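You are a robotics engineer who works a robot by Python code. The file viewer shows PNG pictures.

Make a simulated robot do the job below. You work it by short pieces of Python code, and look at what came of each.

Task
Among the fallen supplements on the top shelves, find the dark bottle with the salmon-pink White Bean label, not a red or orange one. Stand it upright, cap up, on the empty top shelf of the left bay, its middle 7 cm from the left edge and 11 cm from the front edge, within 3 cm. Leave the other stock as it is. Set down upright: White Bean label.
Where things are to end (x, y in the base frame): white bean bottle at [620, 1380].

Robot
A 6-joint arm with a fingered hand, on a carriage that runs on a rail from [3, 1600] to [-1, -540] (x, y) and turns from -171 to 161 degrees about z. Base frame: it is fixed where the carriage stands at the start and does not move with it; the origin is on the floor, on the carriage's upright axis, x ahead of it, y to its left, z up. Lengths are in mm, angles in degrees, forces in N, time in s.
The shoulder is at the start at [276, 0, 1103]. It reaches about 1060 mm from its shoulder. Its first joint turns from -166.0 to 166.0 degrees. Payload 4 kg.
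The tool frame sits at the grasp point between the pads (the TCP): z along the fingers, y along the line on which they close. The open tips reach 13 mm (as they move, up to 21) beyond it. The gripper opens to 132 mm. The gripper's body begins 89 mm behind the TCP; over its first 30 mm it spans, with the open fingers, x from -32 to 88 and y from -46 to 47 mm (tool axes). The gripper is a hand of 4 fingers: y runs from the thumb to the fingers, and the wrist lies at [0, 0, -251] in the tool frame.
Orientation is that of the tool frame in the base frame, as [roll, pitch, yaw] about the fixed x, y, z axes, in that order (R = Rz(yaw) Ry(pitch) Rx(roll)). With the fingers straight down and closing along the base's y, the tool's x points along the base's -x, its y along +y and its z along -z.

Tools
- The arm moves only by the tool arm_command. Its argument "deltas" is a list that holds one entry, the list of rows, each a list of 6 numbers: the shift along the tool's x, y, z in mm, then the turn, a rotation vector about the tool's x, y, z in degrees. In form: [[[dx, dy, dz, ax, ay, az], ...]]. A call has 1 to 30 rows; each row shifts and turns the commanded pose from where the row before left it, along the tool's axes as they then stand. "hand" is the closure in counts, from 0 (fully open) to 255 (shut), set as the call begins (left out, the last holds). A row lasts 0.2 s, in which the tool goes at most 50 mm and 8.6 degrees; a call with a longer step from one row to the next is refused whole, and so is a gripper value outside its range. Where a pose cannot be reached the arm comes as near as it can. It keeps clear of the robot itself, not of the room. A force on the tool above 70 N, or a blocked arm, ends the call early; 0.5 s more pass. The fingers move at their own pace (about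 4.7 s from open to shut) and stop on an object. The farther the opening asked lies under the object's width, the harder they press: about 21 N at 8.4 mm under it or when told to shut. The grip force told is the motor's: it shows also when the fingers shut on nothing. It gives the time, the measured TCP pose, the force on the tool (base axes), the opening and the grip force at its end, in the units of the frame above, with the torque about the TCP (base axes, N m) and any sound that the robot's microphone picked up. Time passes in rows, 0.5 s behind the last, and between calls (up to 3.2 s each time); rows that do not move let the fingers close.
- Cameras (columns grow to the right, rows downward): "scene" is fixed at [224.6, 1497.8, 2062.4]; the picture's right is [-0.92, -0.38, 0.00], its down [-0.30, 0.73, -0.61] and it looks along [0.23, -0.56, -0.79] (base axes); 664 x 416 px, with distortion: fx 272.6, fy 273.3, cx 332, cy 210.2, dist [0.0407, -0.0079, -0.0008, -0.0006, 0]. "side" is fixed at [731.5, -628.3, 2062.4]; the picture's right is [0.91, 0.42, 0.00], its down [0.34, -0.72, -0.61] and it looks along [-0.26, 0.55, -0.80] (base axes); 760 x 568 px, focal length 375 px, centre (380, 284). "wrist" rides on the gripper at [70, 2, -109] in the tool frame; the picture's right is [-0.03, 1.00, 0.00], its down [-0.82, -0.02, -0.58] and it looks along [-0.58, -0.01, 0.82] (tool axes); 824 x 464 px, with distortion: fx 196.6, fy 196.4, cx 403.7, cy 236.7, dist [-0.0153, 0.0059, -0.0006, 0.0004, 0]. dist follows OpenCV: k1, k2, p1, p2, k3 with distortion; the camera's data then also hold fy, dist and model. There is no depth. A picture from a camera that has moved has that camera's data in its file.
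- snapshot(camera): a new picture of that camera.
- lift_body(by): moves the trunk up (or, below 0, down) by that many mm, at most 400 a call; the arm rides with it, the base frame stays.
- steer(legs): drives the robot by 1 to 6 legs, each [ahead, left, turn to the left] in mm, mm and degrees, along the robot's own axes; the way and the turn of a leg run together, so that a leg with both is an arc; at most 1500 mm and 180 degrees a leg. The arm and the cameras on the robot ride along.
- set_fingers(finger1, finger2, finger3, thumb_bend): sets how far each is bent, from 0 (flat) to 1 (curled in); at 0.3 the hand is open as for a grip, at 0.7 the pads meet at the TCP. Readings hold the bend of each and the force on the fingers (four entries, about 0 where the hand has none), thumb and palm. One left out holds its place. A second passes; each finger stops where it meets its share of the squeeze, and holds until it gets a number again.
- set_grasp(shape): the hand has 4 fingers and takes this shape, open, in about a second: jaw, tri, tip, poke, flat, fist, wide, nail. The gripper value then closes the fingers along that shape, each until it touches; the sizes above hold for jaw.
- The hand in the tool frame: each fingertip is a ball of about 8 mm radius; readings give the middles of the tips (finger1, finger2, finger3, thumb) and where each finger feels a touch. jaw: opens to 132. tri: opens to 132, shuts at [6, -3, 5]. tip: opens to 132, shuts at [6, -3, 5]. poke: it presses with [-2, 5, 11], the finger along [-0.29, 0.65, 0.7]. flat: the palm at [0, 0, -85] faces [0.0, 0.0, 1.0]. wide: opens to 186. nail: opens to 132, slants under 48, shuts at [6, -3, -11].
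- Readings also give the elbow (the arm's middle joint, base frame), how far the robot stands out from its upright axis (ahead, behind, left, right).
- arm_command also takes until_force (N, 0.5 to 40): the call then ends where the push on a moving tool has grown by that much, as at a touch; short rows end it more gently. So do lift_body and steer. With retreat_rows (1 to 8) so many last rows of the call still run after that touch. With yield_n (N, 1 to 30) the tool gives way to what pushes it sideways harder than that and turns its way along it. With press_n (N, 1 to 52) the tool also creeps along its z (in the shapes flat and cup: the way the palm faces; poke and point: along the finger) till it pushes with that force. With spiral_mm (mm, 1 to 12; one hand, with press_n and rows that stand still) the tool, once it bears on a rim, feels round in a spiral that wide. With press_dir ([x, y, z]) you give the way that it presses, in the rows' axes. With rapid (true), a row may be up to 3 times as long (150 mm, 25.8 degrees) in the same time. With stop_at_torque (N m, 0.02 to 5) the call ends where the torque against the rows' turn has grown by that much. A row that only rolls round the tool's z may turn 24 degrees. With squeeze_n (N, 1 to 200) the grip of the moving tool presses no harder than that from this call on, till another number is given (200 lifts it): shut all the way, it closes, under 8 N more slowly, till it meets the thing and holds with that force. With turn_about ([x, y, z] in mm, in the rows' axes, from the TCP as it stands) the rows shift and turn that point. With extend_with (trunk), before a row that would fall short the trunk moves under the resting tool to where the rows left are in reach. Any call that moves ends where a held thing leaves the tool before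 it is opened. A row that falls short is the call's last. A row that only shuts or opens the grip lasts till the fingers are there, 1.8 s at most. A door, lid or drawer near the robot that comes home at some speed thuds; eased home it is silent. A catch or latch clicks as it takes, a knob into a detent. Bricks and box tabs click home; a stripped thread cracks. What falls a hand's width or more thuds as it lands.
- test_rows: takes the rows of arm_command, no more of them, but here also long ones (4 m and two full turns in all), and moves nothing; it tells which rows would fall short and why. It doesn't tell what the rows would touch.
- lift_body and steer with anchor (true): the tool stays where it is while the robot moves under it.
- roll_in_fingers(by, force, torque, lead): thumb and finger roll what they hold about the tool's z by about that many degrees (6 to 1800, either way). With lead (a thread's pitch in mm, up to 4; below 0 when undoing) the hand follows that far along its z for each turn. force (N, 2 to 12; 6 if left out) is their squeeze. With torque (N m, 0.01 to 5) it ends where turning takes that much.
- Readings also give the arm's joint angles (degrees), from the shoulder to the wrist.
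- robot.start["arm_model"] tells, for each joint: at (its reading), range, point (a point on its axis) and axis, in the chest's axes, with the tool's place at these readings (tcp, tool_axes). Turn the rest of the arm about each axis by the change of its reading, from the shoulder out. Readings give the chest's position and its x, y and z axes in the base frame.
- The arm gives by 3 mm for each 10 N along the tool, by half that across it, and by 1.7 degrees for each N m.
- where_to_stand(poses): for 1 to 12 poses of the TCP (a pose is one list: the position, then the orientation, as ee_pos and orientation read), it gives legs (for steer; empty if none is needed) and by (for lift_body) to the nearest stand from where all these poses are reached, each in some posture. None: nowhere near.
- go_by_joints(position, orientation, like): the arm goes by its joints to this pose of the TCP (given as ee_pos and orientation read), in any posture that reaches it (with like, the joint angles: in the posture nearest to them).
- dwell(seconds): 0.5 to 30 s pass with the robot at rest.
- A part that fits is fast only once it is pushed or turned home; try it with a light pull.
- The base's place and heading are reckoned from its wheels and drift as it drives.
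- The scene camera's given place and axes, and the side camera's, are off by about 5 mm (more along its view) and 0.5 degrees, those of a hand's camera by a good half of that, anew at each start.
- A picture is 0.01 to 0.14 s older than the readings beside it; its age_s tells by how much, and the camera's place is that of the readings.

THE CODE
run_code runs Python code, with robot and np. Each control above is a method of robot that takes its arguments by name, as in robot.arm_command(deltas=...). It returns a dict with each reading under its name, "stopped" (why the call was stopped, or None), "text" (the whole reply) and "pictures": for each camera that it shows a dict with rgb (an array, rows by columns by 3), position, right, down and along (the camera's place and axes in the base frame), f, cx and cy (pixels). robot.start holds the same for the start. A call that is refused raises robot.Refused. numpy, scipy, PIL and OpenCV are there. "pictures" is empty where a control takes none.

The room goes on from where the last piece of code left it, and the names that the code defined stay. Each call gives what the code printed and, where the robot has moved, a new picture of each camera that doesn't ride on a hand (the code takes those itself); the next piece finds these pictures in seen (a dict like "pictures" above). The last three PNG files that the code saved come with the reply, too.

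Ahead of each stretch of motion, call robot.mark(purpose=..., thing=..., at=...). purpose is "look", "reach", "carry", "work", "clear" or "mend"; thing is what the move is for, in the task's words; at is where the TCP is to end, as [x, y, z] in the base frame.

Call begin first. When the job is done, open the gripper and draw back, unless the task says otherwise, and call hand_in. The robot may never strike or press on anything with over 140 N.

Request:
begin()

```text
The code runs in /workdir/runs/start0.
t: 0.0
ee_pos: [155.9, -339.1, 1142.8]
orientation: [180.0, 0.0, -180.0]
contact_force: [0.0, -0.1, -0.4]
wrist_torque: [0.06, 0.01, 0.0]
finger_gap: 132.1
finger_force: 0.1
shape: jaw
bend: [0.3, 0.3, 0.3, 0.3]
finger forces: [0.1, 0.1, 0.0, 0.0, 0.0, 0.0]
fingertips: [[17.7, 73.9, 4.8], [-18.3, 73.4, 5.5], [-17.6, -74.8, 5.2], [18.7, -74.1, 5.0]]
joint angles: [109.4, -4.5, 0.0, 121.4, 0.0, 63.1, 160.6]
elbow: [273.8, -5.9, 1527.3]
trunk travel left (down, up): [-418.0, 210.0]
robot x, y, heading: [0.7, -2.3, -0.2]
stands out: [376.0, 300.0, 1830.0, 770.0]
chest position: [275.3, 0.2, 1103.0]
chest axes: [[1.0, 0.0, 0.0], [0.0, 1.0, 0.0], [0.0, 0.0, 1.0]]
at 0 s; pictures: scene, side
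```

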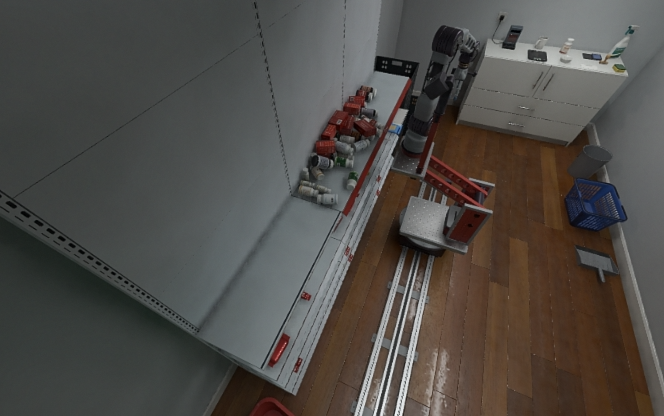

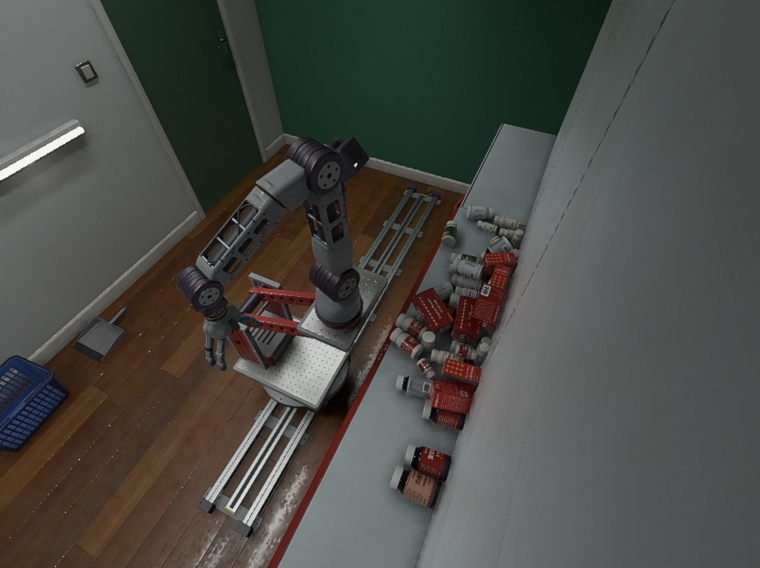

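```python
from PIL import Image
import cv2, json
s=robot.start
for k,v in s.items():
    if k not in('pictures','text'): print(k,v)
for c,p in s['pictures'].items():
    print(c,{k:v for k,v in p.items() if k!='rgb'},p['rgb'].shape)
def crop(p,box,sc,name):
    im=Image.fromarray(p['rgb']).crop(box); im=im.resize((im.width*sc,im.height*sc),Image.BICUBIC); im.save(name)
crop(s['pictures']['side'],(350,350,510,530),6,'a.png')
crop(s['pictures']['side'],(370,190,550,400),5,'b.png')
crop(s['pictures']['scene'],(280,60,430,220),6,'c.png')
```

```text
stopped None
t 0.0
ee_pos [155.9, -339.1, 1142.8]
orientation [180.0, 0.0, -180.0]
contact_force [0.0, -0.1, -0.4]
wrist_torque [0.06, 0.01, 0.0]
finger_gap 132.1
finger_force 0.1
shape jaw
bend [0.3, 0.3, 0.3, 0.3]
finger forces [0.1, 0.1, 0.0, 0.0, 0.0, 0.0]
fingertips [[17.7, 73.9, 4.8], [-18.3, 73.4, 5.5], [-17.6, -74.8, 5.2], [18.7, -74.1, 5.0]]
joint angles [109.4, -4.5, 0.0, 121.4, 0.0, 63.1, 160.6]
elbow [273.8, -5.9, 1527.3]
trunk travel left (down, up) [-418.0, 210.0]
robot x, y, heading [0.7, -2.3, -0.2]
stands out [376.0, 300.0, 1830.0, 770.0]
chest position [275.3, 0.2, 1103.0]
chest axes [[1.0, 0.0, 0.0], [0.0, 1.0, 0.0], [0.0, 0.0, 1.0]]
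arm_model {'at': [109.37, -4.49, 0.0, 121.42, 0.0, 63.06, 160.63], 'range': [[-164.0, 164.0], [-84.0, 118.0], [0.0, 0.0], [2.0, 147.0], [-164.0, 164.0], [-115.0, 115.0], [-172.0, 172.0]], 'point': [[0.0, 0.0, -162.5], [0.0, 0.0, 0.0], [3.3, 9.4, 126.8], [-2.2, -6.3, 425.8], [-43.8, -124.7, 407.0], [-119.4, -339.7, 291.2], [-119.4, -339.7, 221.2]], 'axis': [[0.0, 0.0, -1.0], [0.9434, -0.3317, 0.0], [0.0, 0.0, 0.0], [0.9434, -0.3317, 0.0], [-0.2957, -0.8411, -0.453], [0.9434, -0.3317, 0.0], [0.0, -0.0001, -1.0]], 'slides': [False, False, False, False, False, False, False], 'tcp': [-119.4, -339.7, 39.9], 'tool_axes': [[-1.0, 0.0, 0.0], [0.0, 1.0, -0.0001], [0.0, -0.0001, -1.0]]}
scene {'position': array([ 224.6, 1497.8, 2062.4]), 'right': array([-0.9245, -0.3813,  0.    ]), 'down': array([-0.302 ,  0.7322, -0.6104]), 'along': array([ 0.2328, -0.5643, -0.7921]), 'f': 272.6, 'cx': 332.0, 'cy': 210.2, 'fy': 273.3, 'dist': array([ 0.0407, -0.0079, -0.0008, -0.0006,  0.    ]), 'model': 'radial', 'age_s': 0.045} (416, 664, 3)
wrist {'position': array([  86.6, -338.4, 1252.3]), 'right': array([ 2.500e-02,  9.997e-01, -3.000e-04]), 'down': array([ 0.8168, -0.0204,  0.5766]), 'along': array([ 0.5764, -0.0147, -0.817 ]), 'f': 196.6, 'cx': 403.7, 'cy': 236.7, 'fy': 196.4, 'dist': array([-0.0153,  0.0059, -0.0006,  0.0004,  0.    ]), 'model': 'radial', 'age_s': 0.036} (464, 824, 3)
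side {'position': array([ 731.5, -628.3, 2062.4]), 'right': array([0.9062, 0.4229, 0.    ]), 'down': array([ 0.3366, -0.7214, -0.6052]), 'along': array([-0.2559,  0.5484, -0.7961]), 'f': 375.2, 'cx': 380.0, 'cy': 284.0, 'age_s': 0.044} (568, 760, 3)
at 0 s; pictures: a.png, b.png, c.png
```

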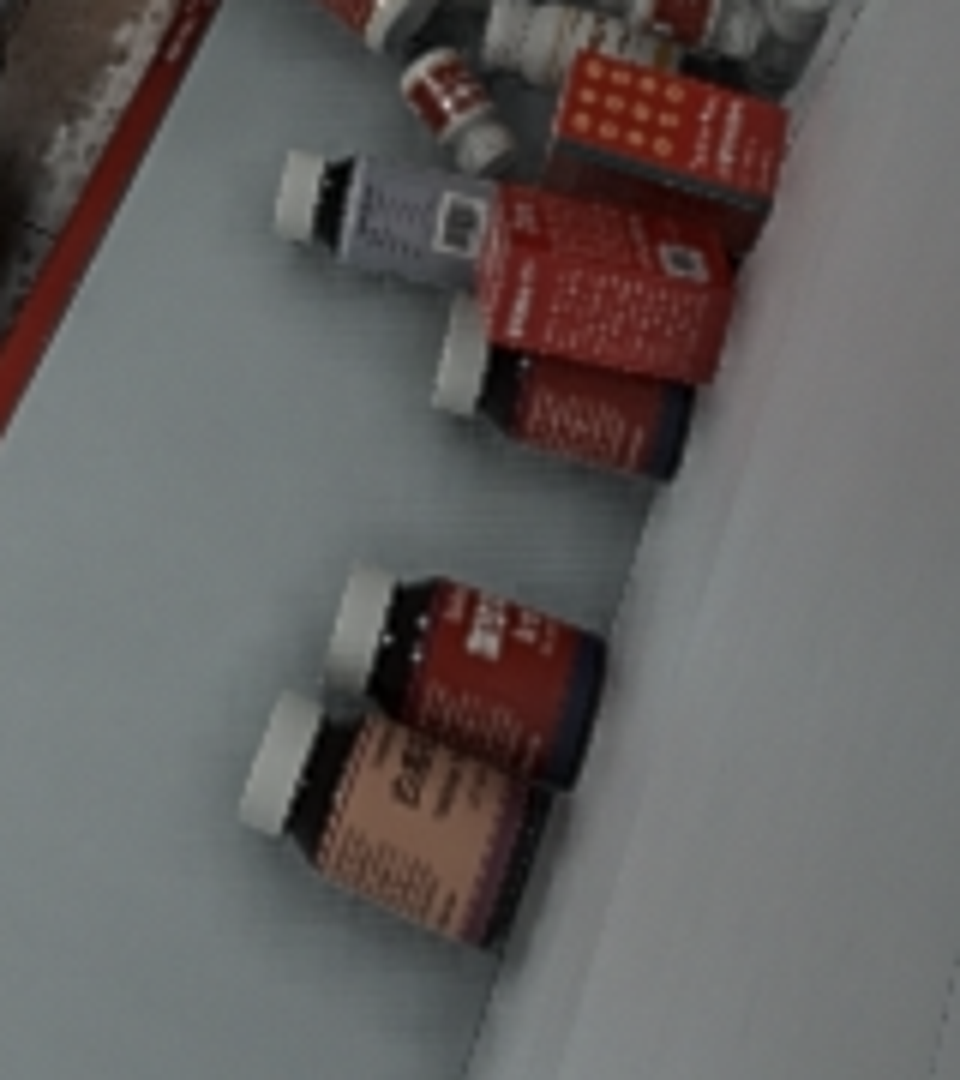

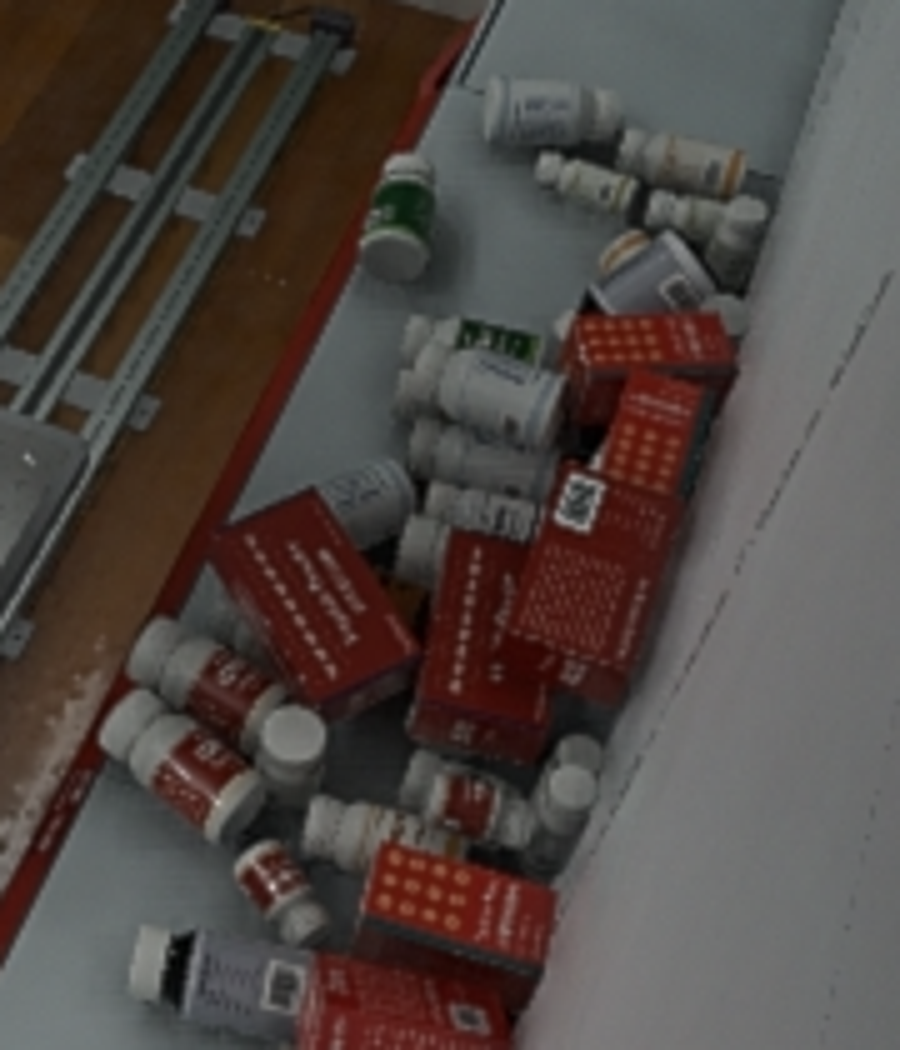

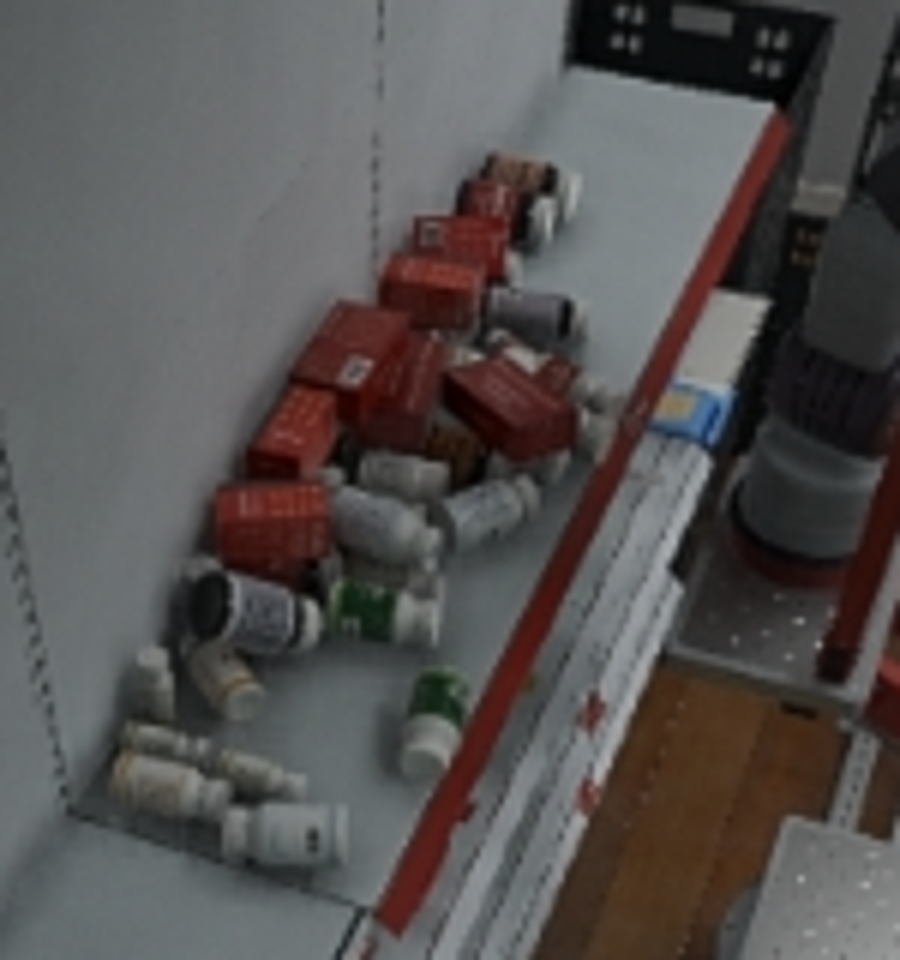

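```python
def getpic(r,c):
    return r['pictures'][c] if 'pictures' in r else r
def avg(c,n=6):
    ps=[getpic(robot.snapshot(camera=c),c) for _ in range(n)]
    p=dict(ps[0]); p['rgb']=np.clip(np.mean([q['rgb'].astype(float) for q in ps],0),0,255).astype(np.uint8); return p
SC=avg('scene'); SD=avg('side'); W0=avg('wrist',1)
def Kd(p):
    K=np.array([[p['f'],0,p['cx']],[0,p.get('fy',p['f']),p['cy']],[0,0,1.]]); d=np.array(p.get('dist',np.zeros(5)),float); return K,d
def ray(p,u,v):
    K,d=Kd(p); x,y=cv2.undistortPoints(np.array([[[u,v]]],float),K,d)[0,0]
    r=np.array(p['right'])*x+np.array(p['down'])*y+np.array(p['along']); return np.array(p['position'],float),r/np.linalg.norm(r)
def onz(p,u,v,z):
    o,r=ray(p,u,v); return o+r*(z-o[2])/r[2]
def proj(p,P):
    P=np.atleast_2d(np.array(P,float))-np.array(p['position']); c=np.stack([P@np.array(p['right']),P@np.array(p['down']),P@np.array(p['along'])],1)
    K,d=Kd(p); return cv2.projectPoints(c,np.zeros(3),np.zeros(3),K,d)[0][:,0]
def tri(*rays):
    A=np.zeros((3,3));b=np.zeros(3)
    for o,r in rays:
        M=np.eye(3)-np.outer(r,r);A+=M;b+=M@o
    P=np.linalg.solve(A,b); return P,[round(np.linalg.norm(np.cross(P-o,r)),1) for o,r in rays]
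def crop(p,box,sc,name,gain=1.0,grid=10,pts=None):
    a=np.clip(p['rgb'].astype(float)*gain,0,255).astype(np.uint8)
    im=Image.fromarray(a).crop(box); im=np.array(im.resize((im.width*sc,im.height*sc),Image.BICUBIC))
    if grid:
        for u in range((box[0]//grid+1)*grid,box[2],grid):
            x=int((u-box[0]+.5)*sc); cv2.line(im,(x,0),(x,8),(255,255,0),1); cv2.putText(im,str(u),(x-12,20),0,.38,(255,255,0),1)
            for v in range((box[1]//grid+1)*grid,box[3],grid):
                cv2.circle(im,(x,int((v-box[1]+.5)*sc)),1,(255,255,0),-1)
        for v in range((box[1]//grid+1)*grid,box[3],grid):
            y=int((v-box[1]+.5)*sc); cv2.putText(im,str(v),(0,y+4),0,.38,(255,255,0),1)
    if pts is not None:
        for u,v in pts: cv2.circle(im,(int((u-box[0]+.5)*sc),int((v-box[1]+.5)*sc)),1,(0,255,255),-1)
    Image.fromarray(im).save(name)
crop(SC,(170,170,380,416),5,'a.png',1.5)
crop(SD,(430,110,570,260),7,'b.png',1.6)
crop(SD,(375,430,465,520),11,'c.png',1.8)
```

```text
at 0 s; pictures: a.png, b.png, c.png
```

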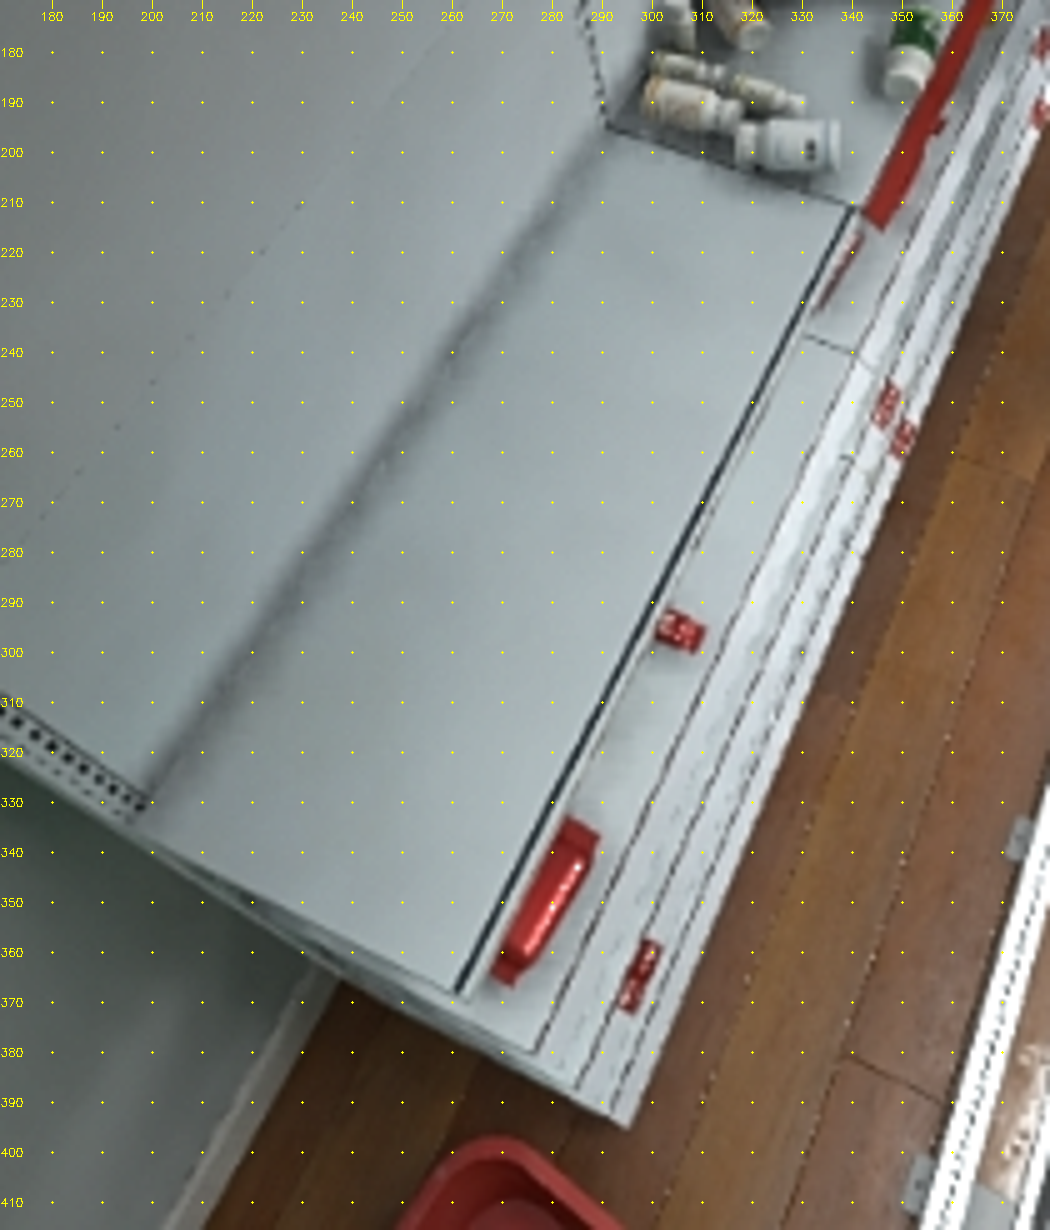

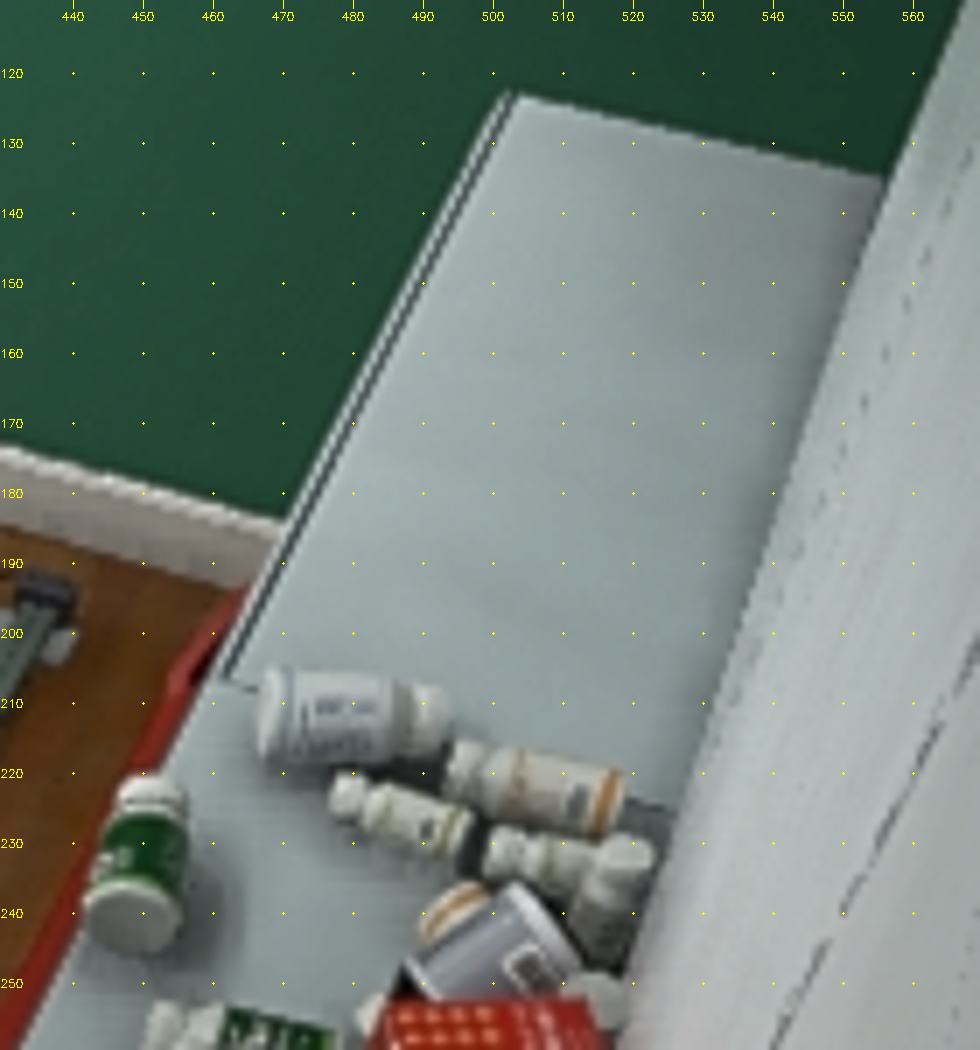

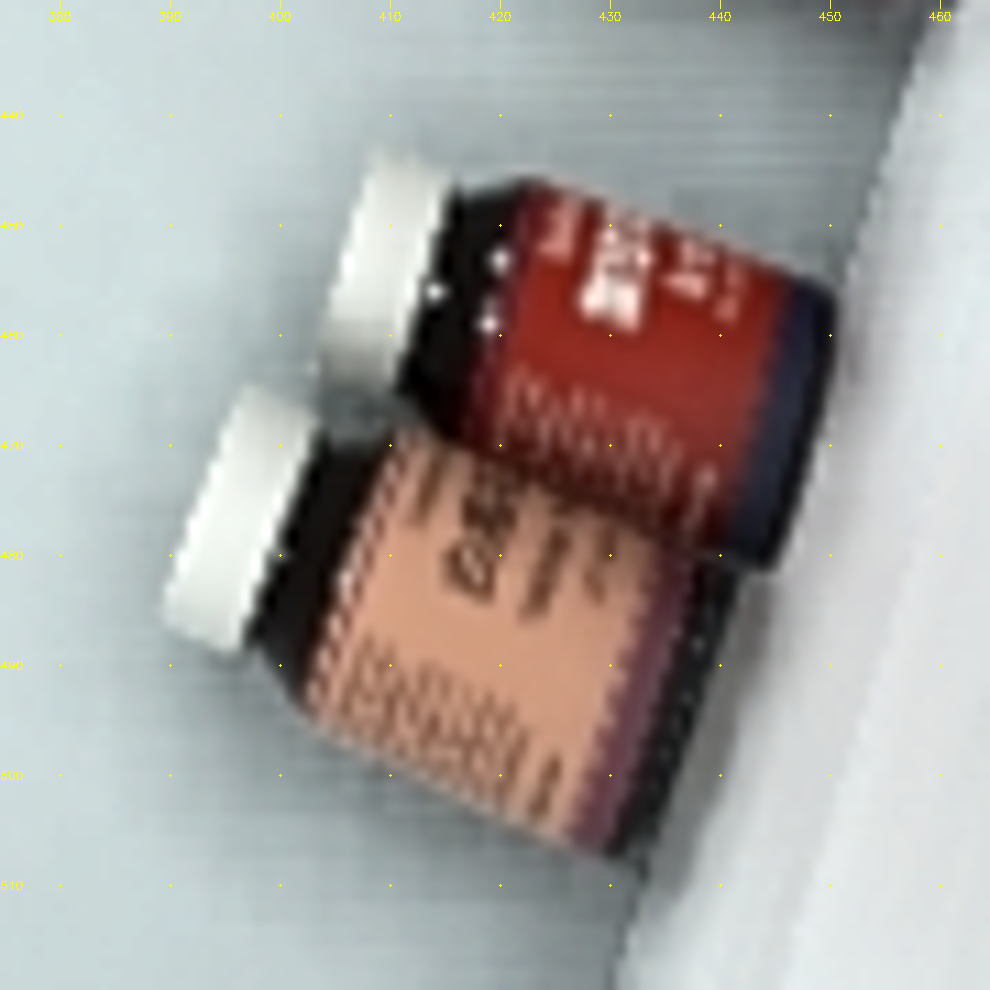

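```python
np.set_printoptions(precision=1,suppress=True)
for n,a,b in [('FL dark',(261,368),(503,123)),('FR dark',(340,211),(462,206.3)),('BL',(198,333),(556,135)),('BR',(291,194.5),(526,225)),('cap',(374.5,92.5),(396.5,476.5)),('redcap',(370,96.5),(409,454.5)),('green cap',(351,184.5),(451.5,223))]:
    print(n,tri(ray(SC,*a),ray(SD,*b)))
crop(SC,(340,60,420,130),12,'a.png',1.6)
crop(SD,(250,380,500,568),4,'b.png',1.6,20)
Image.fromarray(W0['rgb']).save('c.png')
```

```text
FL dark (array([ 516.6, 1449.3,  944.3]), [np.float64(0.3), np.float64(0.3)])
FR dark (array([516. , 689.7, 942.9]), [np.float64(2.7), np.float64(2.7)])
BL (array([ 800.3, 1439.8,  948.6]), [np.float64(2.7), np.float64(2.7)])
BR (array([800. , 687.8, 945.4]), [np.float64(1.4), np.float64(1.4)])
cap (array([ 682.4, -434.3,  964.2]), [np.float64(6.2), np.float64(6.2)])
redcap (array([ 694.3, -369.5,  964.5]), [np.float64(3.5), np.float64(3.5)])
green cap (array([516. , 527.5, 981.3]), [np.float64(1.9), np.float64(1.9)])
at 0 s; pictures: a.png, b.png, c.png
```

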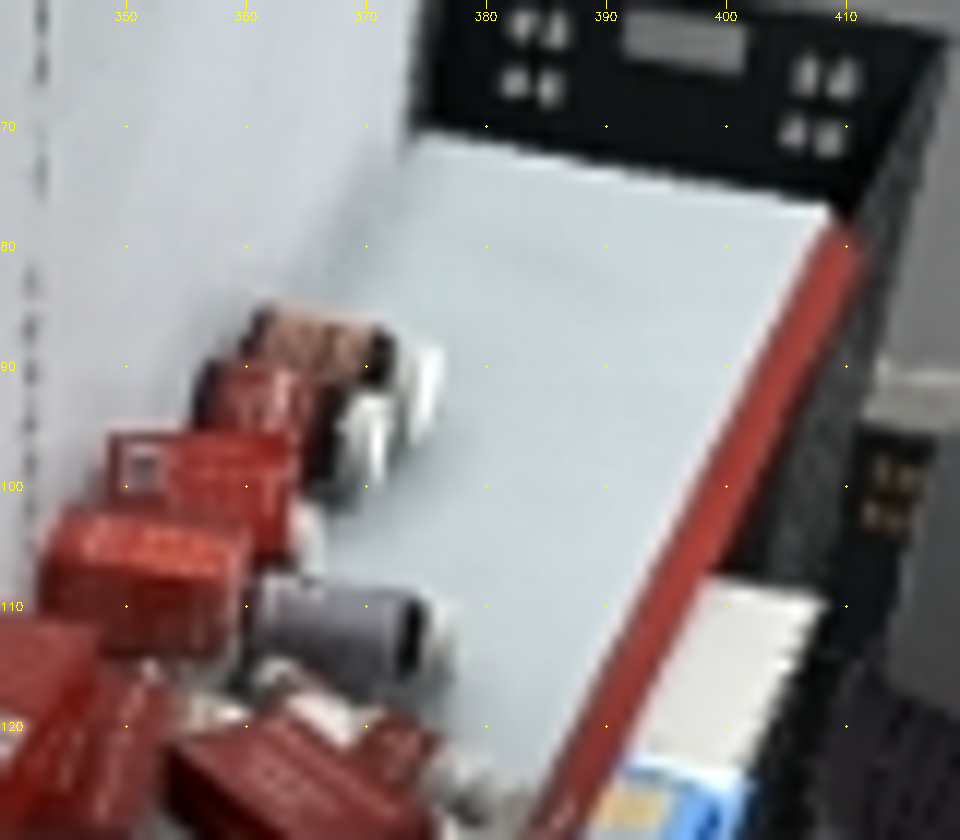

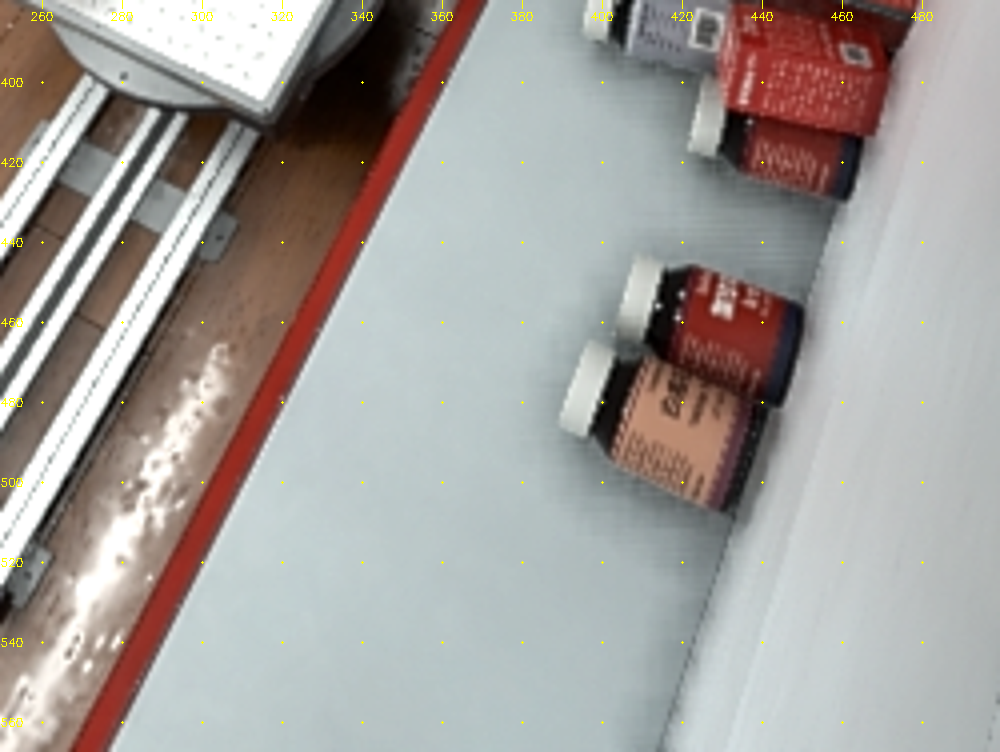

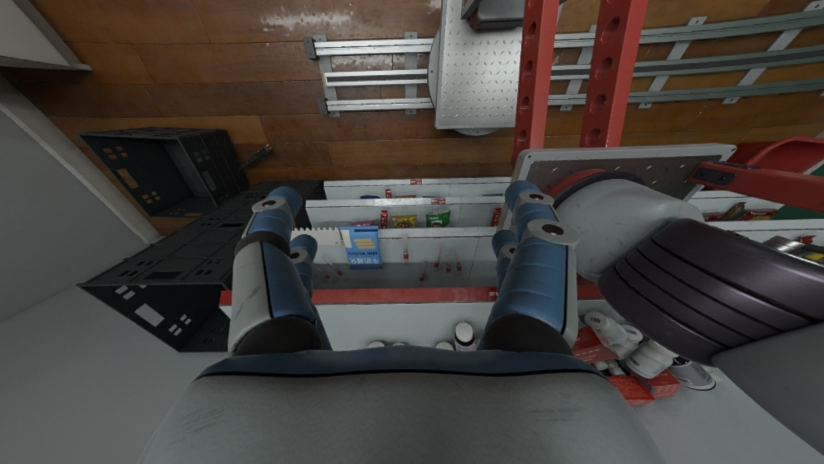

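```python
z=975
for n,uv in [('cap top +y',(397.2,464.3)),('cap top -y',(389,485)),('cap bot +y',(404,467)),('cap bot -y',(396,489)),('shoulder -y',(402,494)),('shoulder +y',(411.5,468)),('base -y',(431.5,507.5)),('base +y',(442,481.5)),
 ('R cap top +y',(409,443)),('R cap top -y',(403,464)),('R cap bot +y',(416,445.5)),('R cap bot -y',(410,466)),('R sh +y',(423,445.6)),('R sh -y',(415,469.5)),('R base +y',(450.5,456)),('R base -y',(444,481.5))]:
    print(n,onz(SD,*uv,z))
for uv in [(432,510),(415,566),(456,443),(277,566),(371,381)]: print(uv,onz(SD,*uv,944))
for uv in [(374,70.5),(408.5,77)]: print(uv,onz(SC,*uv,944))
crop(SD,(165,255,275,385),8,'a.png',2.0)
crop(SC,(390,15,500,185),6,'b.png',2.0)
crop(W0,(200,160,620,380),3,'c.png',1.6,20)
```

```text
cap top +y [ 678.9 -407.1  975. ]
cap top -y [ 679.2 -461.3  975. ]
cap bot +y [ 697.9 -405.5  975. ]
cap bot -y [ 699.3 -462.   975. ]
shoulder -y [ 717.7 -466.   975. ]
shoulder +y [ 716.8 -399.3  975. ]
base -y [ 796.4 -462.2  975. ]
base +y [ 800.8 -395.6  975. ]
R cap top +y [ 686.9 -343.8  975. ]
R cap top -y [ 692.6 -399.9  975. ]
R cap bot +y [ 706.7 -341.7  975. ]
R cap bot -y [ 711.4 -396.5  975. ]
R sh +y [ 724.2 -333.8  975. ]
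R sh -y [ 726.6 -398.8  975. ]
R base +y [ 801.1 -327.3  975. ]
R base -y [ 805.5 -393.4  975. ]
(432, 510) [ 801.3 -462.1  944. ]
(415, 566) [ 804.5 -587.5  944. ]
(456, 443) [ 806.2 -279.4  944. ]
(277, 566) [ 506.5 -726.6  944. ]
(371, 381) [ 507.7 -215.3  944. ]
(374, 70.5) [ 789.6 -796.6  944. ]
(408.5, 77) [ 497.6 -796.8  944. ]
at 0 s; pictures: a.png, b.png, c.png
```

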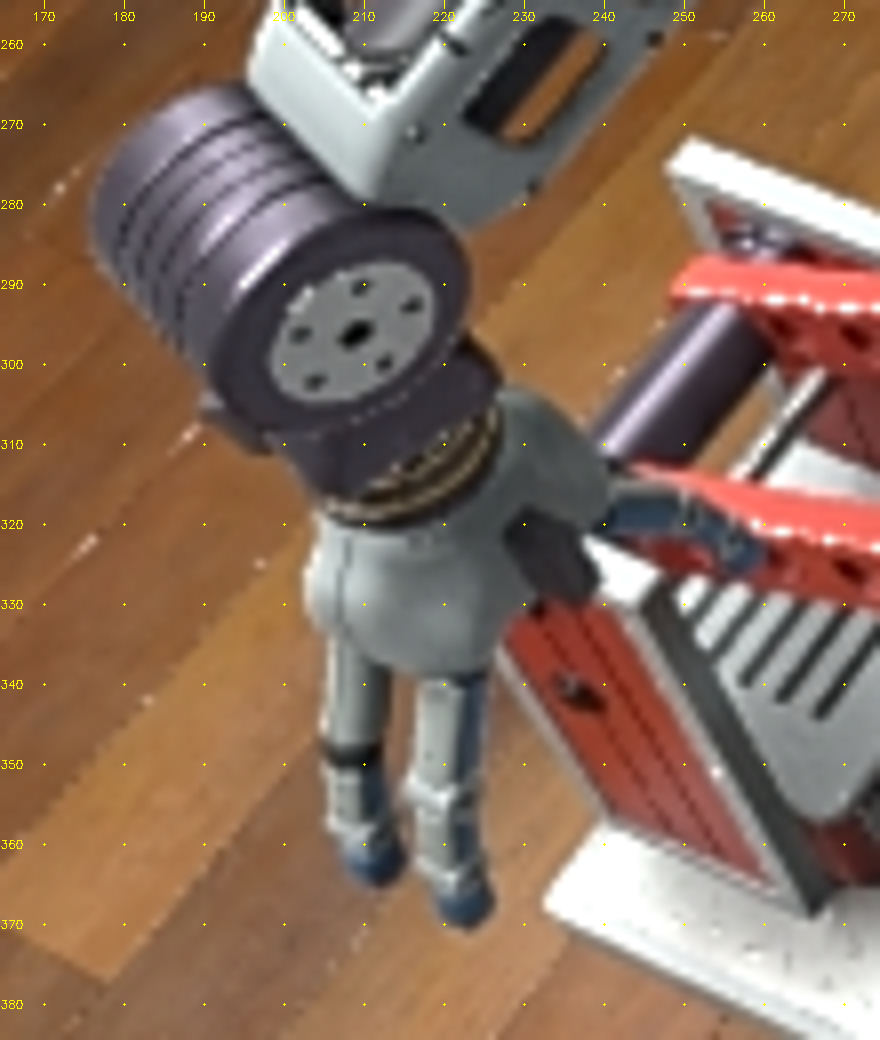

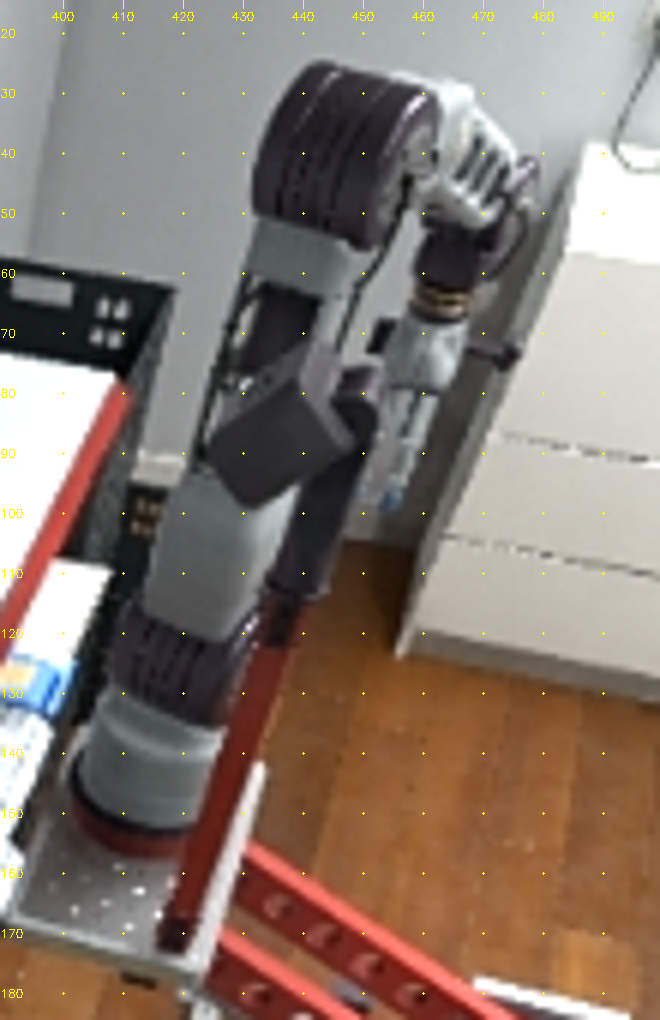

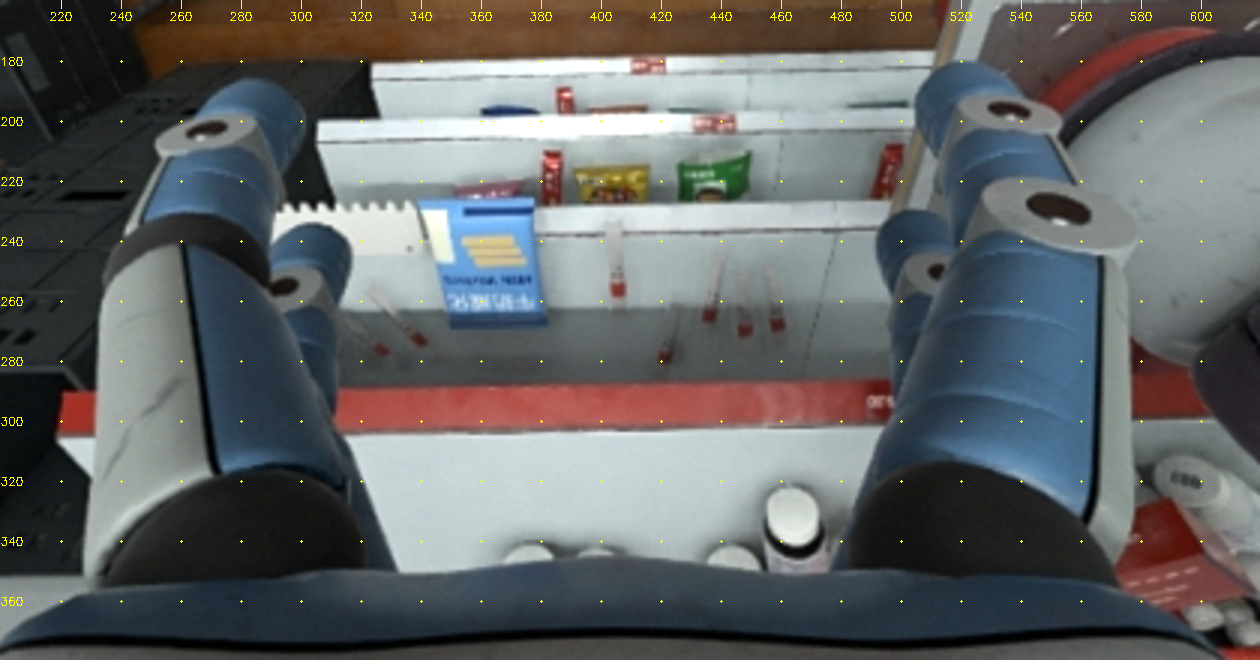

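```python
from scipy.spatial.transform import Rotation as Ro, Slerp
from scipy.optimize import least_squares
AM=s['arm_model']
def fk(q,chest=np.array([275.3,0.2,1103.])):
    R=np.eye(3);t=np.zeros(3);pts=[];axs=[]
    for i in range(7):
        p=np.array(AM['point'][i]);a=np.array(AM['axis'][i])
        pts.append(R@p+t+chest);axs.append(R@a)
        Ri=Ro.from_rotvec(a*np.radians(q[i]-AM['at'][i])).as_matrix()
        t=R@(p-Ri@p)+t;R=R@Ri
    return R@np.array(AM['tcp'])+t+chest,R@np.array(AM['tool_axes']).T,pts,axs
def ik(P,R,q0,chest=np.array([275.3,0.2,1103.])):
    idx=[0,1,3,4,5,6]
    def f(x):
        q=np.zeros(7);q[idx]=x;p,r,_,_=fk(q,chest)
        return np.r_[p-P,Ro.from_matrix(r@R.T).as_rotvec()*300]
    o=least_squares(f,np.array(q0,float)[idx]);q=np.zeros(7);q[idx]=o.x;return q,round(float(np.linalg.norm(o.fun)),1)
R0=np.diag([-1.,1,-1])
def Rg(th,ph,yaw=0): return Ro.from_euler('z',yaw,degrees=True).as_matrix()@Ro.from_euler('x',ph,degrees=True).as_matrix()@Ro.from_euler('y',-th,degrees=True).as_matrix()@R0
def Rp(th,az):
    t=np.radians(th);z=np.array([np.cos(t),0,-np.sin(t)]);x=np.array([np.sin(t),0,np.cos(t)])
    return Ro.from_euler('z',az,degrees=True).as_matrix()@np.stack([x,np.cross(z,x),z],1)
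def pose(r): return np.array(r['ee_pos'],float),Ro.from_euler('xyz',r['orientation'],degrees=True).as_matrix()
RG=Rg(5,38); G=np.array([710,-433,977.])-16*RG[:,2]
print(RG.round(2).tolist(),G)
P0,_=pose(s); q=s['joint angles']
pre=G-RG[:,2]*50+[0,0,35]
sl=Slerp([0,1],Ro.from_matrix([R0,RG]))
for t in np.linspace(0,1,9):
    q,e=ik(P0+(pre-P0)*t,sl(t).as_matrix(),q);print(t,q,e)
q,e=ik(G,RG,q);print('G',q,e,fk(q)[2][5],fk(q)[3][5]);qG=q
print('head',tri(ray(SC,437,87),ray(SD,352,156)))
for az in (45,60,80):
    q=qG;A=G+[-30,0,130];B=np.array([620,600,1150.])
    sl=Slerp([0,1],Ro.from_matrix([RG,Rp(5,az)]));print('az',az,np.degrees(Ro.from_matrix(RG.T@Rp(5,az)).magnitude()))
    for t in np.linspace(0,1,11):
        q,e=ik(A+(B-A)*t,sl(min(1,t*1.3)).as_matrix(),q);print(round(t,1),q,e,fk(q)[2][5],fk(q)[2][3])
```

```text
[[-1.0, 0.0, 0.09], [0.05, 0.79, 0.61], [-0.07, 0.62, -0.79]] [ 708.6 -442.8  989.6]
0.0 [109.4  -4.5   0.  121.5  -0.   63.  160.6] 0.0
0.125 [ 98.1  -1.2   0.  119.7  -0.1  66.3 172.2] 0.0
0.25 [ 88.3   3.9   0.  116.    1.6  69.6 181.4] 0.0
0.375 [ 80.2  10.1   0.  110.4   4.4  73.2 188.6] 0.0
0.5 [ 73.6  17.3   0.  103.    7.9  77.4 194.3] 0.0
0.625 [ 68.2  25.1   0.   93.8  11.6  82.3 199.1] 0.0
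0.75 [ 63.8  33.7   0.   82.4  15.6  88.3 203.6] 0.0
0.875 [ 60.1  43.4   0.   68.   19.9  95.8 208.5] 0.0
1.0 [ 57.   55.8   0.   47.5  25.  105.9 215.3] 0.0
G [ 55.4  54.8   0.   61.1  24.9  93.8 211.3] 0.0 [ 686.7 -597.  1186.8] [0.9 0.4 0.4]
head (array([ 246.2,  211.6, 1413.9]), [np.float64(2.7), np.float64(2.7)])
az 45 124.1204611912066
0.0 [ 57.4  46.2   0.   57.5  24.8 105.6 214.7] 0.0 [ 656.7 -597.  1316.8] [ 455.  -281.1 1367.4]
0.1 [ 54.2  36.5   0.   78.9  30.3 100.9 226.8] 0.0 [ 650.1 -520.3 1294.7] [ 441.6 -230.7 1419.9]
0.2 [ 50.6  28.7   0.   97.   38.   96.4 238.2] 0.0 [ 635.2 -438.2 1269. ] [ 426.5 -184.1 1455.9]
0.3 [ 46.   21.6   0.  113.9  48.1  91.3 248.3] 0.0 [ 612.7 -348.9 1242.2] [ 409.7 -138.9 1482.4]
0.4 [ 39.2  15.2   0.  129.8  61.3  85.6 256.5] 0.0 [ 583.9 -251.3 1216.4] [ 391.4  -94.4 1501.6]
0.5 [ 27.8   9.6   0.  144.3  80.4  79.5 262.6] 0.0 [ 550.7 -144.8 1194.1] [ 372.8  -51.2 1514.3]
0.6 [  7.1   5.9   0.  155.4 110.1  73.9 266.1] 0.0 [ 515.3  -29.7 1177.1] [ 358.2  -10.1 1520.6]
0.7 [-24.5   6.5   0.  158.3 152.   70.5 268.1] 0.0 [ 479.8   93.3 1167.1] [ 355.3   36.6 1519.7]
0.8 [-50.   11.5   0.  150.3 185.5  66.9 268.3] 0.0 [ 454.7  214.4 1165.8] [ 354.8   95.1 1510.5]
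0.9 [-61.4  18.    0.  137.3 198.7  61.4 262.3] 0.0 [ 448.8  318.7 1168.9] [ 356.3  148.8 1493.8]
1.0 [-68.4  25.6   0.  122.  208.6  55.7 255.1] 0.0 [ 443.   423.  1171.9] [ 356.2  204.2 1467.9]
az 60 115.4938015462183
0.0 [ 57.4  46.2   0.   57.5  24.8 105.6 214.7] 0.0 [ 656.7 -597.  1316.8] [ 455.  -281.1 1367.4]
0.1 [ 53.5  36.6   0.   78.1  28.6 101.2 226.8] 0.0 [ 657.9 -517.  1298.9] [ 444.7 -228.9 1419.5]
0.2 [ 49.1  29.1   0.   95.   34.8  97.4 238.8] 0.0 [ 651.9 -434.3 1277. ] [ 433.1 -181.8 1454.2]
0.3 [ 43.7  22.6   0.  110.2  43.4  93.2 250.1] 0.0 [ 638.8 -347.2 1253. ] [ 419.7 -137.8 1479.1]
0.4 [ 36.6  16.9   0.  124.4  54.9  88.1 259.9] 0.0 [ 619.1 -254.7 1228.7] [ 405.1  -96.  1497. ]
0.5 [ 26.1  12.2   0.  137.2  70.7  82.2 267.9] 0.0 [ 593.7 -156.  1205.8] [ 390.7  -56.4 1509. ]
0.6 [ 10.    9.1   0.  147.4  93.6  76.3 273.4] 0.0 [ 563.9  -50.5 1186.3] [ 380.3  -18.3 1515.3]
0.7 [-13.4   9.    0.  152.5 125.3  71.8 276.6] 0.0 [ 531.5   61.4 1171.6] [ 378.4   24.8 1515.4]
0.8 [-37.   12.4   0.  148.7 155.1  67.7 277.9] 0.0 [ 506.5  174.6 1165.8] [ 379.    78.4 1508.6]
0.9 [-51.   17.7   0.  138.  169.8  61.  274.2] 0.0 [ 500.7  278.9 1168.9] [ 380.2  129.9 1494.8]
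1.0 [-60.2  24.4   0.  124.3 180.2  53.7 269.9] 0.0 [ 494.8  383.2 1171.9] [ 380.7  184.  1472.4]
az 80 105.38265329685443
0.0 [ 57.4  46.2   0.   57.5  24.8 105.6 214.7] 0.0 [ 656.7 -597.  1316.8] [ 455.  -281.1 1367.4]
0.1 [ 52.6  36.6   0.   77.2  26.4 101.4 226.5] 0.0 [ 667.5 -512.  1304.3] [ 448.5 -226.  1419.5]
0.2 [ 47.   29.5   0.   92.6  30.6  98.5 239. ] 0.0 [ 673.  -426.7 1287.2] [ 441.1 -177.8 1452.5]
0.3 [ 40.6  23.7   0.  105.8  37.4  95.5 251.4] 0.0 [ 672.4 -339.8 1266.5] [ 432.7 -134.6 1475. ]
0.4 [ 32.7  19.2   0.  117.6  46.9  91.7 262.9] 0.0 [ 665.5 -250.5 1243.7] [ 424.3  -95.5 1490.3]
0.5 [ 22.7  15.9   0.  127.9  59.8  87.  272.9] 0.0 [ 652.3 -157.8 1220.1] [ 417.6  -59.4 1499.9]
0.6 [  9.7  14.1   0.  136.2  76.8  81.7 280.8] 0.0 [ 633.3  -61.  1197.4] [ 415.6  -23.8 1504.4]
0.7 [ -6.8  14.5   0.  141.2  98.8  77.  286.4] 0.0 [ 609.2   40.1 1177. ] [ 419.5   17.4 1503.3]
0.8 [-24.8  17.    0.  140.2 120.9  72.5 289.5] 0.0 [ 588.2  144.9 1165.8] [ 422.3   68.2 1496.9]
0.9 [-39.   20.8   0.  132.  133.9  65.1 289.3] 0.0 [ 582.4  249.2 1168.9] [ 421.3  118.6 1485.1]
1.0 [-49.5  26.5   0.  120.3 143.   57.1 289.3] 0.0 [ 576.5  353.5 1171.9] [ 421.2  171.3 1464.6]
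at 0 s; pictures: none, as the robot has not moved
```

```python
P1=np.array([675,-480,1090.]);R1=Rg(4,30)
q1,e=ik(P1,R1,qG);q1[6]-=360;print(q1,e)
q0=np.array(s['joint angles'])
hp=np.array([[x,y,z] for x,y,z in [(35,82,13),(-35,82,13),(35,-82,13),(-35,-82,13),(100,0,-110),(-35,46,-138),(-35,-46,-138)]])
for t in np.linspace(0,1,11):
    p,R,pts,ax=fk(q0+(q1-q0)*t);h=p+hp@R.T
    print(round(t,1),p,'max x',h[:,0].max().round(),'min z',h[:,2].min().round(),'wrist',pts[5])
print('crate',tri(ray(SC,418,63),ray(W0,79,286)))
```

```text
[  57.7   47.9    0.    55.9   19.3   99.7 -147.4] 0.0
0.0 [ 155.7 -339.4 1143.1] max x 191.0 min z 1130.0 wrist [ 155.7 -339.4 1394.4]
0.1 [ 186.5 -381.3 1149.2] max x 263.0 min z 1134.0 wrist [ 176.5 -389.4 1400.1]
0.2 [ 224.4 -419.9 1152.5] max x 314.0 min z 1132.0 wrist [ 205.5 -437.4 1402.4]
0.3 [ 268.7 -453.7 1153. ] max x 358.0 min z 1127.0 wrist [ 242.4 -482.2 1401.3]
0.4 [ 318.9 -481.6 1150.9] max x 398.0 min z 1121.0 wrist [ 286.8 -522.4 1396.8]
0.5 [ 373.8 -502.5 1146.3] max x 457.0 min z 1111.0 wrist [ 338.1 -556.7 1389.1]
0.6 [ 432.3 -515.6 1139.2] max x 509.0 min z 1105.0 wrist [ 395.1 -583.9 1378.2]
0.7 [ 493.2 -520.2 1129.9] max x 583.0 min z 1104.0 wrist [ 457.  -603.  1364.4]
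0.8 [ 555.  -515.8 1118.5] max x 645.0 min z 1076.0 wrist [ 522.3 -613.3 1347.8]
0.9 [ 616.1 -502.4 1105.1] max x 694.0 min z 1053.0 wrist [ 589.6 -614.2 1328.6]
1.0 [ 675. -480. 1090.] max x 711.0 min z 1036.0 wrist [ 657.5 -605.4 1307.1]
crate (array([  493.1, -1246.9,   875. ]), [np.float64(11.3), np.float64(11.3)])
at 0 s; pictures: none, as the robot has not moved
```

```python
def eul(R): return Ro.from_matrix(R).as_euler('xyz',degrees=True).tolist()
def show(r):
    for k in ['stopped','t','ee_pos','orientation','contact_force','wrist_torque','finger_gap','finger_force','bend','finger forces','fingertips','joint angles','robot x, y, heading','chest position']:
        if k in r: print(k,r[k])
robot.mark(purpose='reach',thing='white bean bottle',at=[709,-443,990])
r=robot.go_by_joints(position=P1.tolist(),orientation=eul(R1),like=q1.tolist())
print(r['text'])
W1=avg('wrist',4);SD1=avg('side',4)
Image.fromarray(W1['rgb']).save('a.png')
crop(W1,(310,150,500,320),6,'b.png',1.5)
```

```text
t: 7.1
ee_pos: [675.5, -479.8, 1089.6]
orientation: [149.9, 3.6, 177.9]
contact_force: [1.2, -0.5, -0.3]
wrist_torque: [0.01, 0.01, -0.02]
finger_gap: 132.1
finger_force: 0.1
shape: jaw
bend: [0.3, 0.3, 0.3, 0.3]
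finger forces: [0.0, 0.0, 0.1, 0.0, 0.1, 0.0]
fingertips: [[17.7, 73.9, 4.8], [-18.3, 73.4, 5.5], [-17.6, -74.8, 5.2], [18.7, -74.1, 5.0]]
joint angles: [57.8, 47.7, 0.0, 56.2, 19.4, 99.5, -147.4]
elbow: [457.1, -287.2, 1358.9]
trunk travel left (down, up): [-418.0, 210.0]
robot x, y, heading: [0.7, -2.3, -0.2]
stands out: [717.0, 300.0, 1830.0, 770.0]
chest position: [275.3, 0.3, 1103.1]
chest axes: [[1.0, 0.0, 0.0001], [0.0, 1.0, 0.0], [-0.0001, 0.0, 1.0]]
at 7 s; pictures: scene, side, a.png, b.png
```

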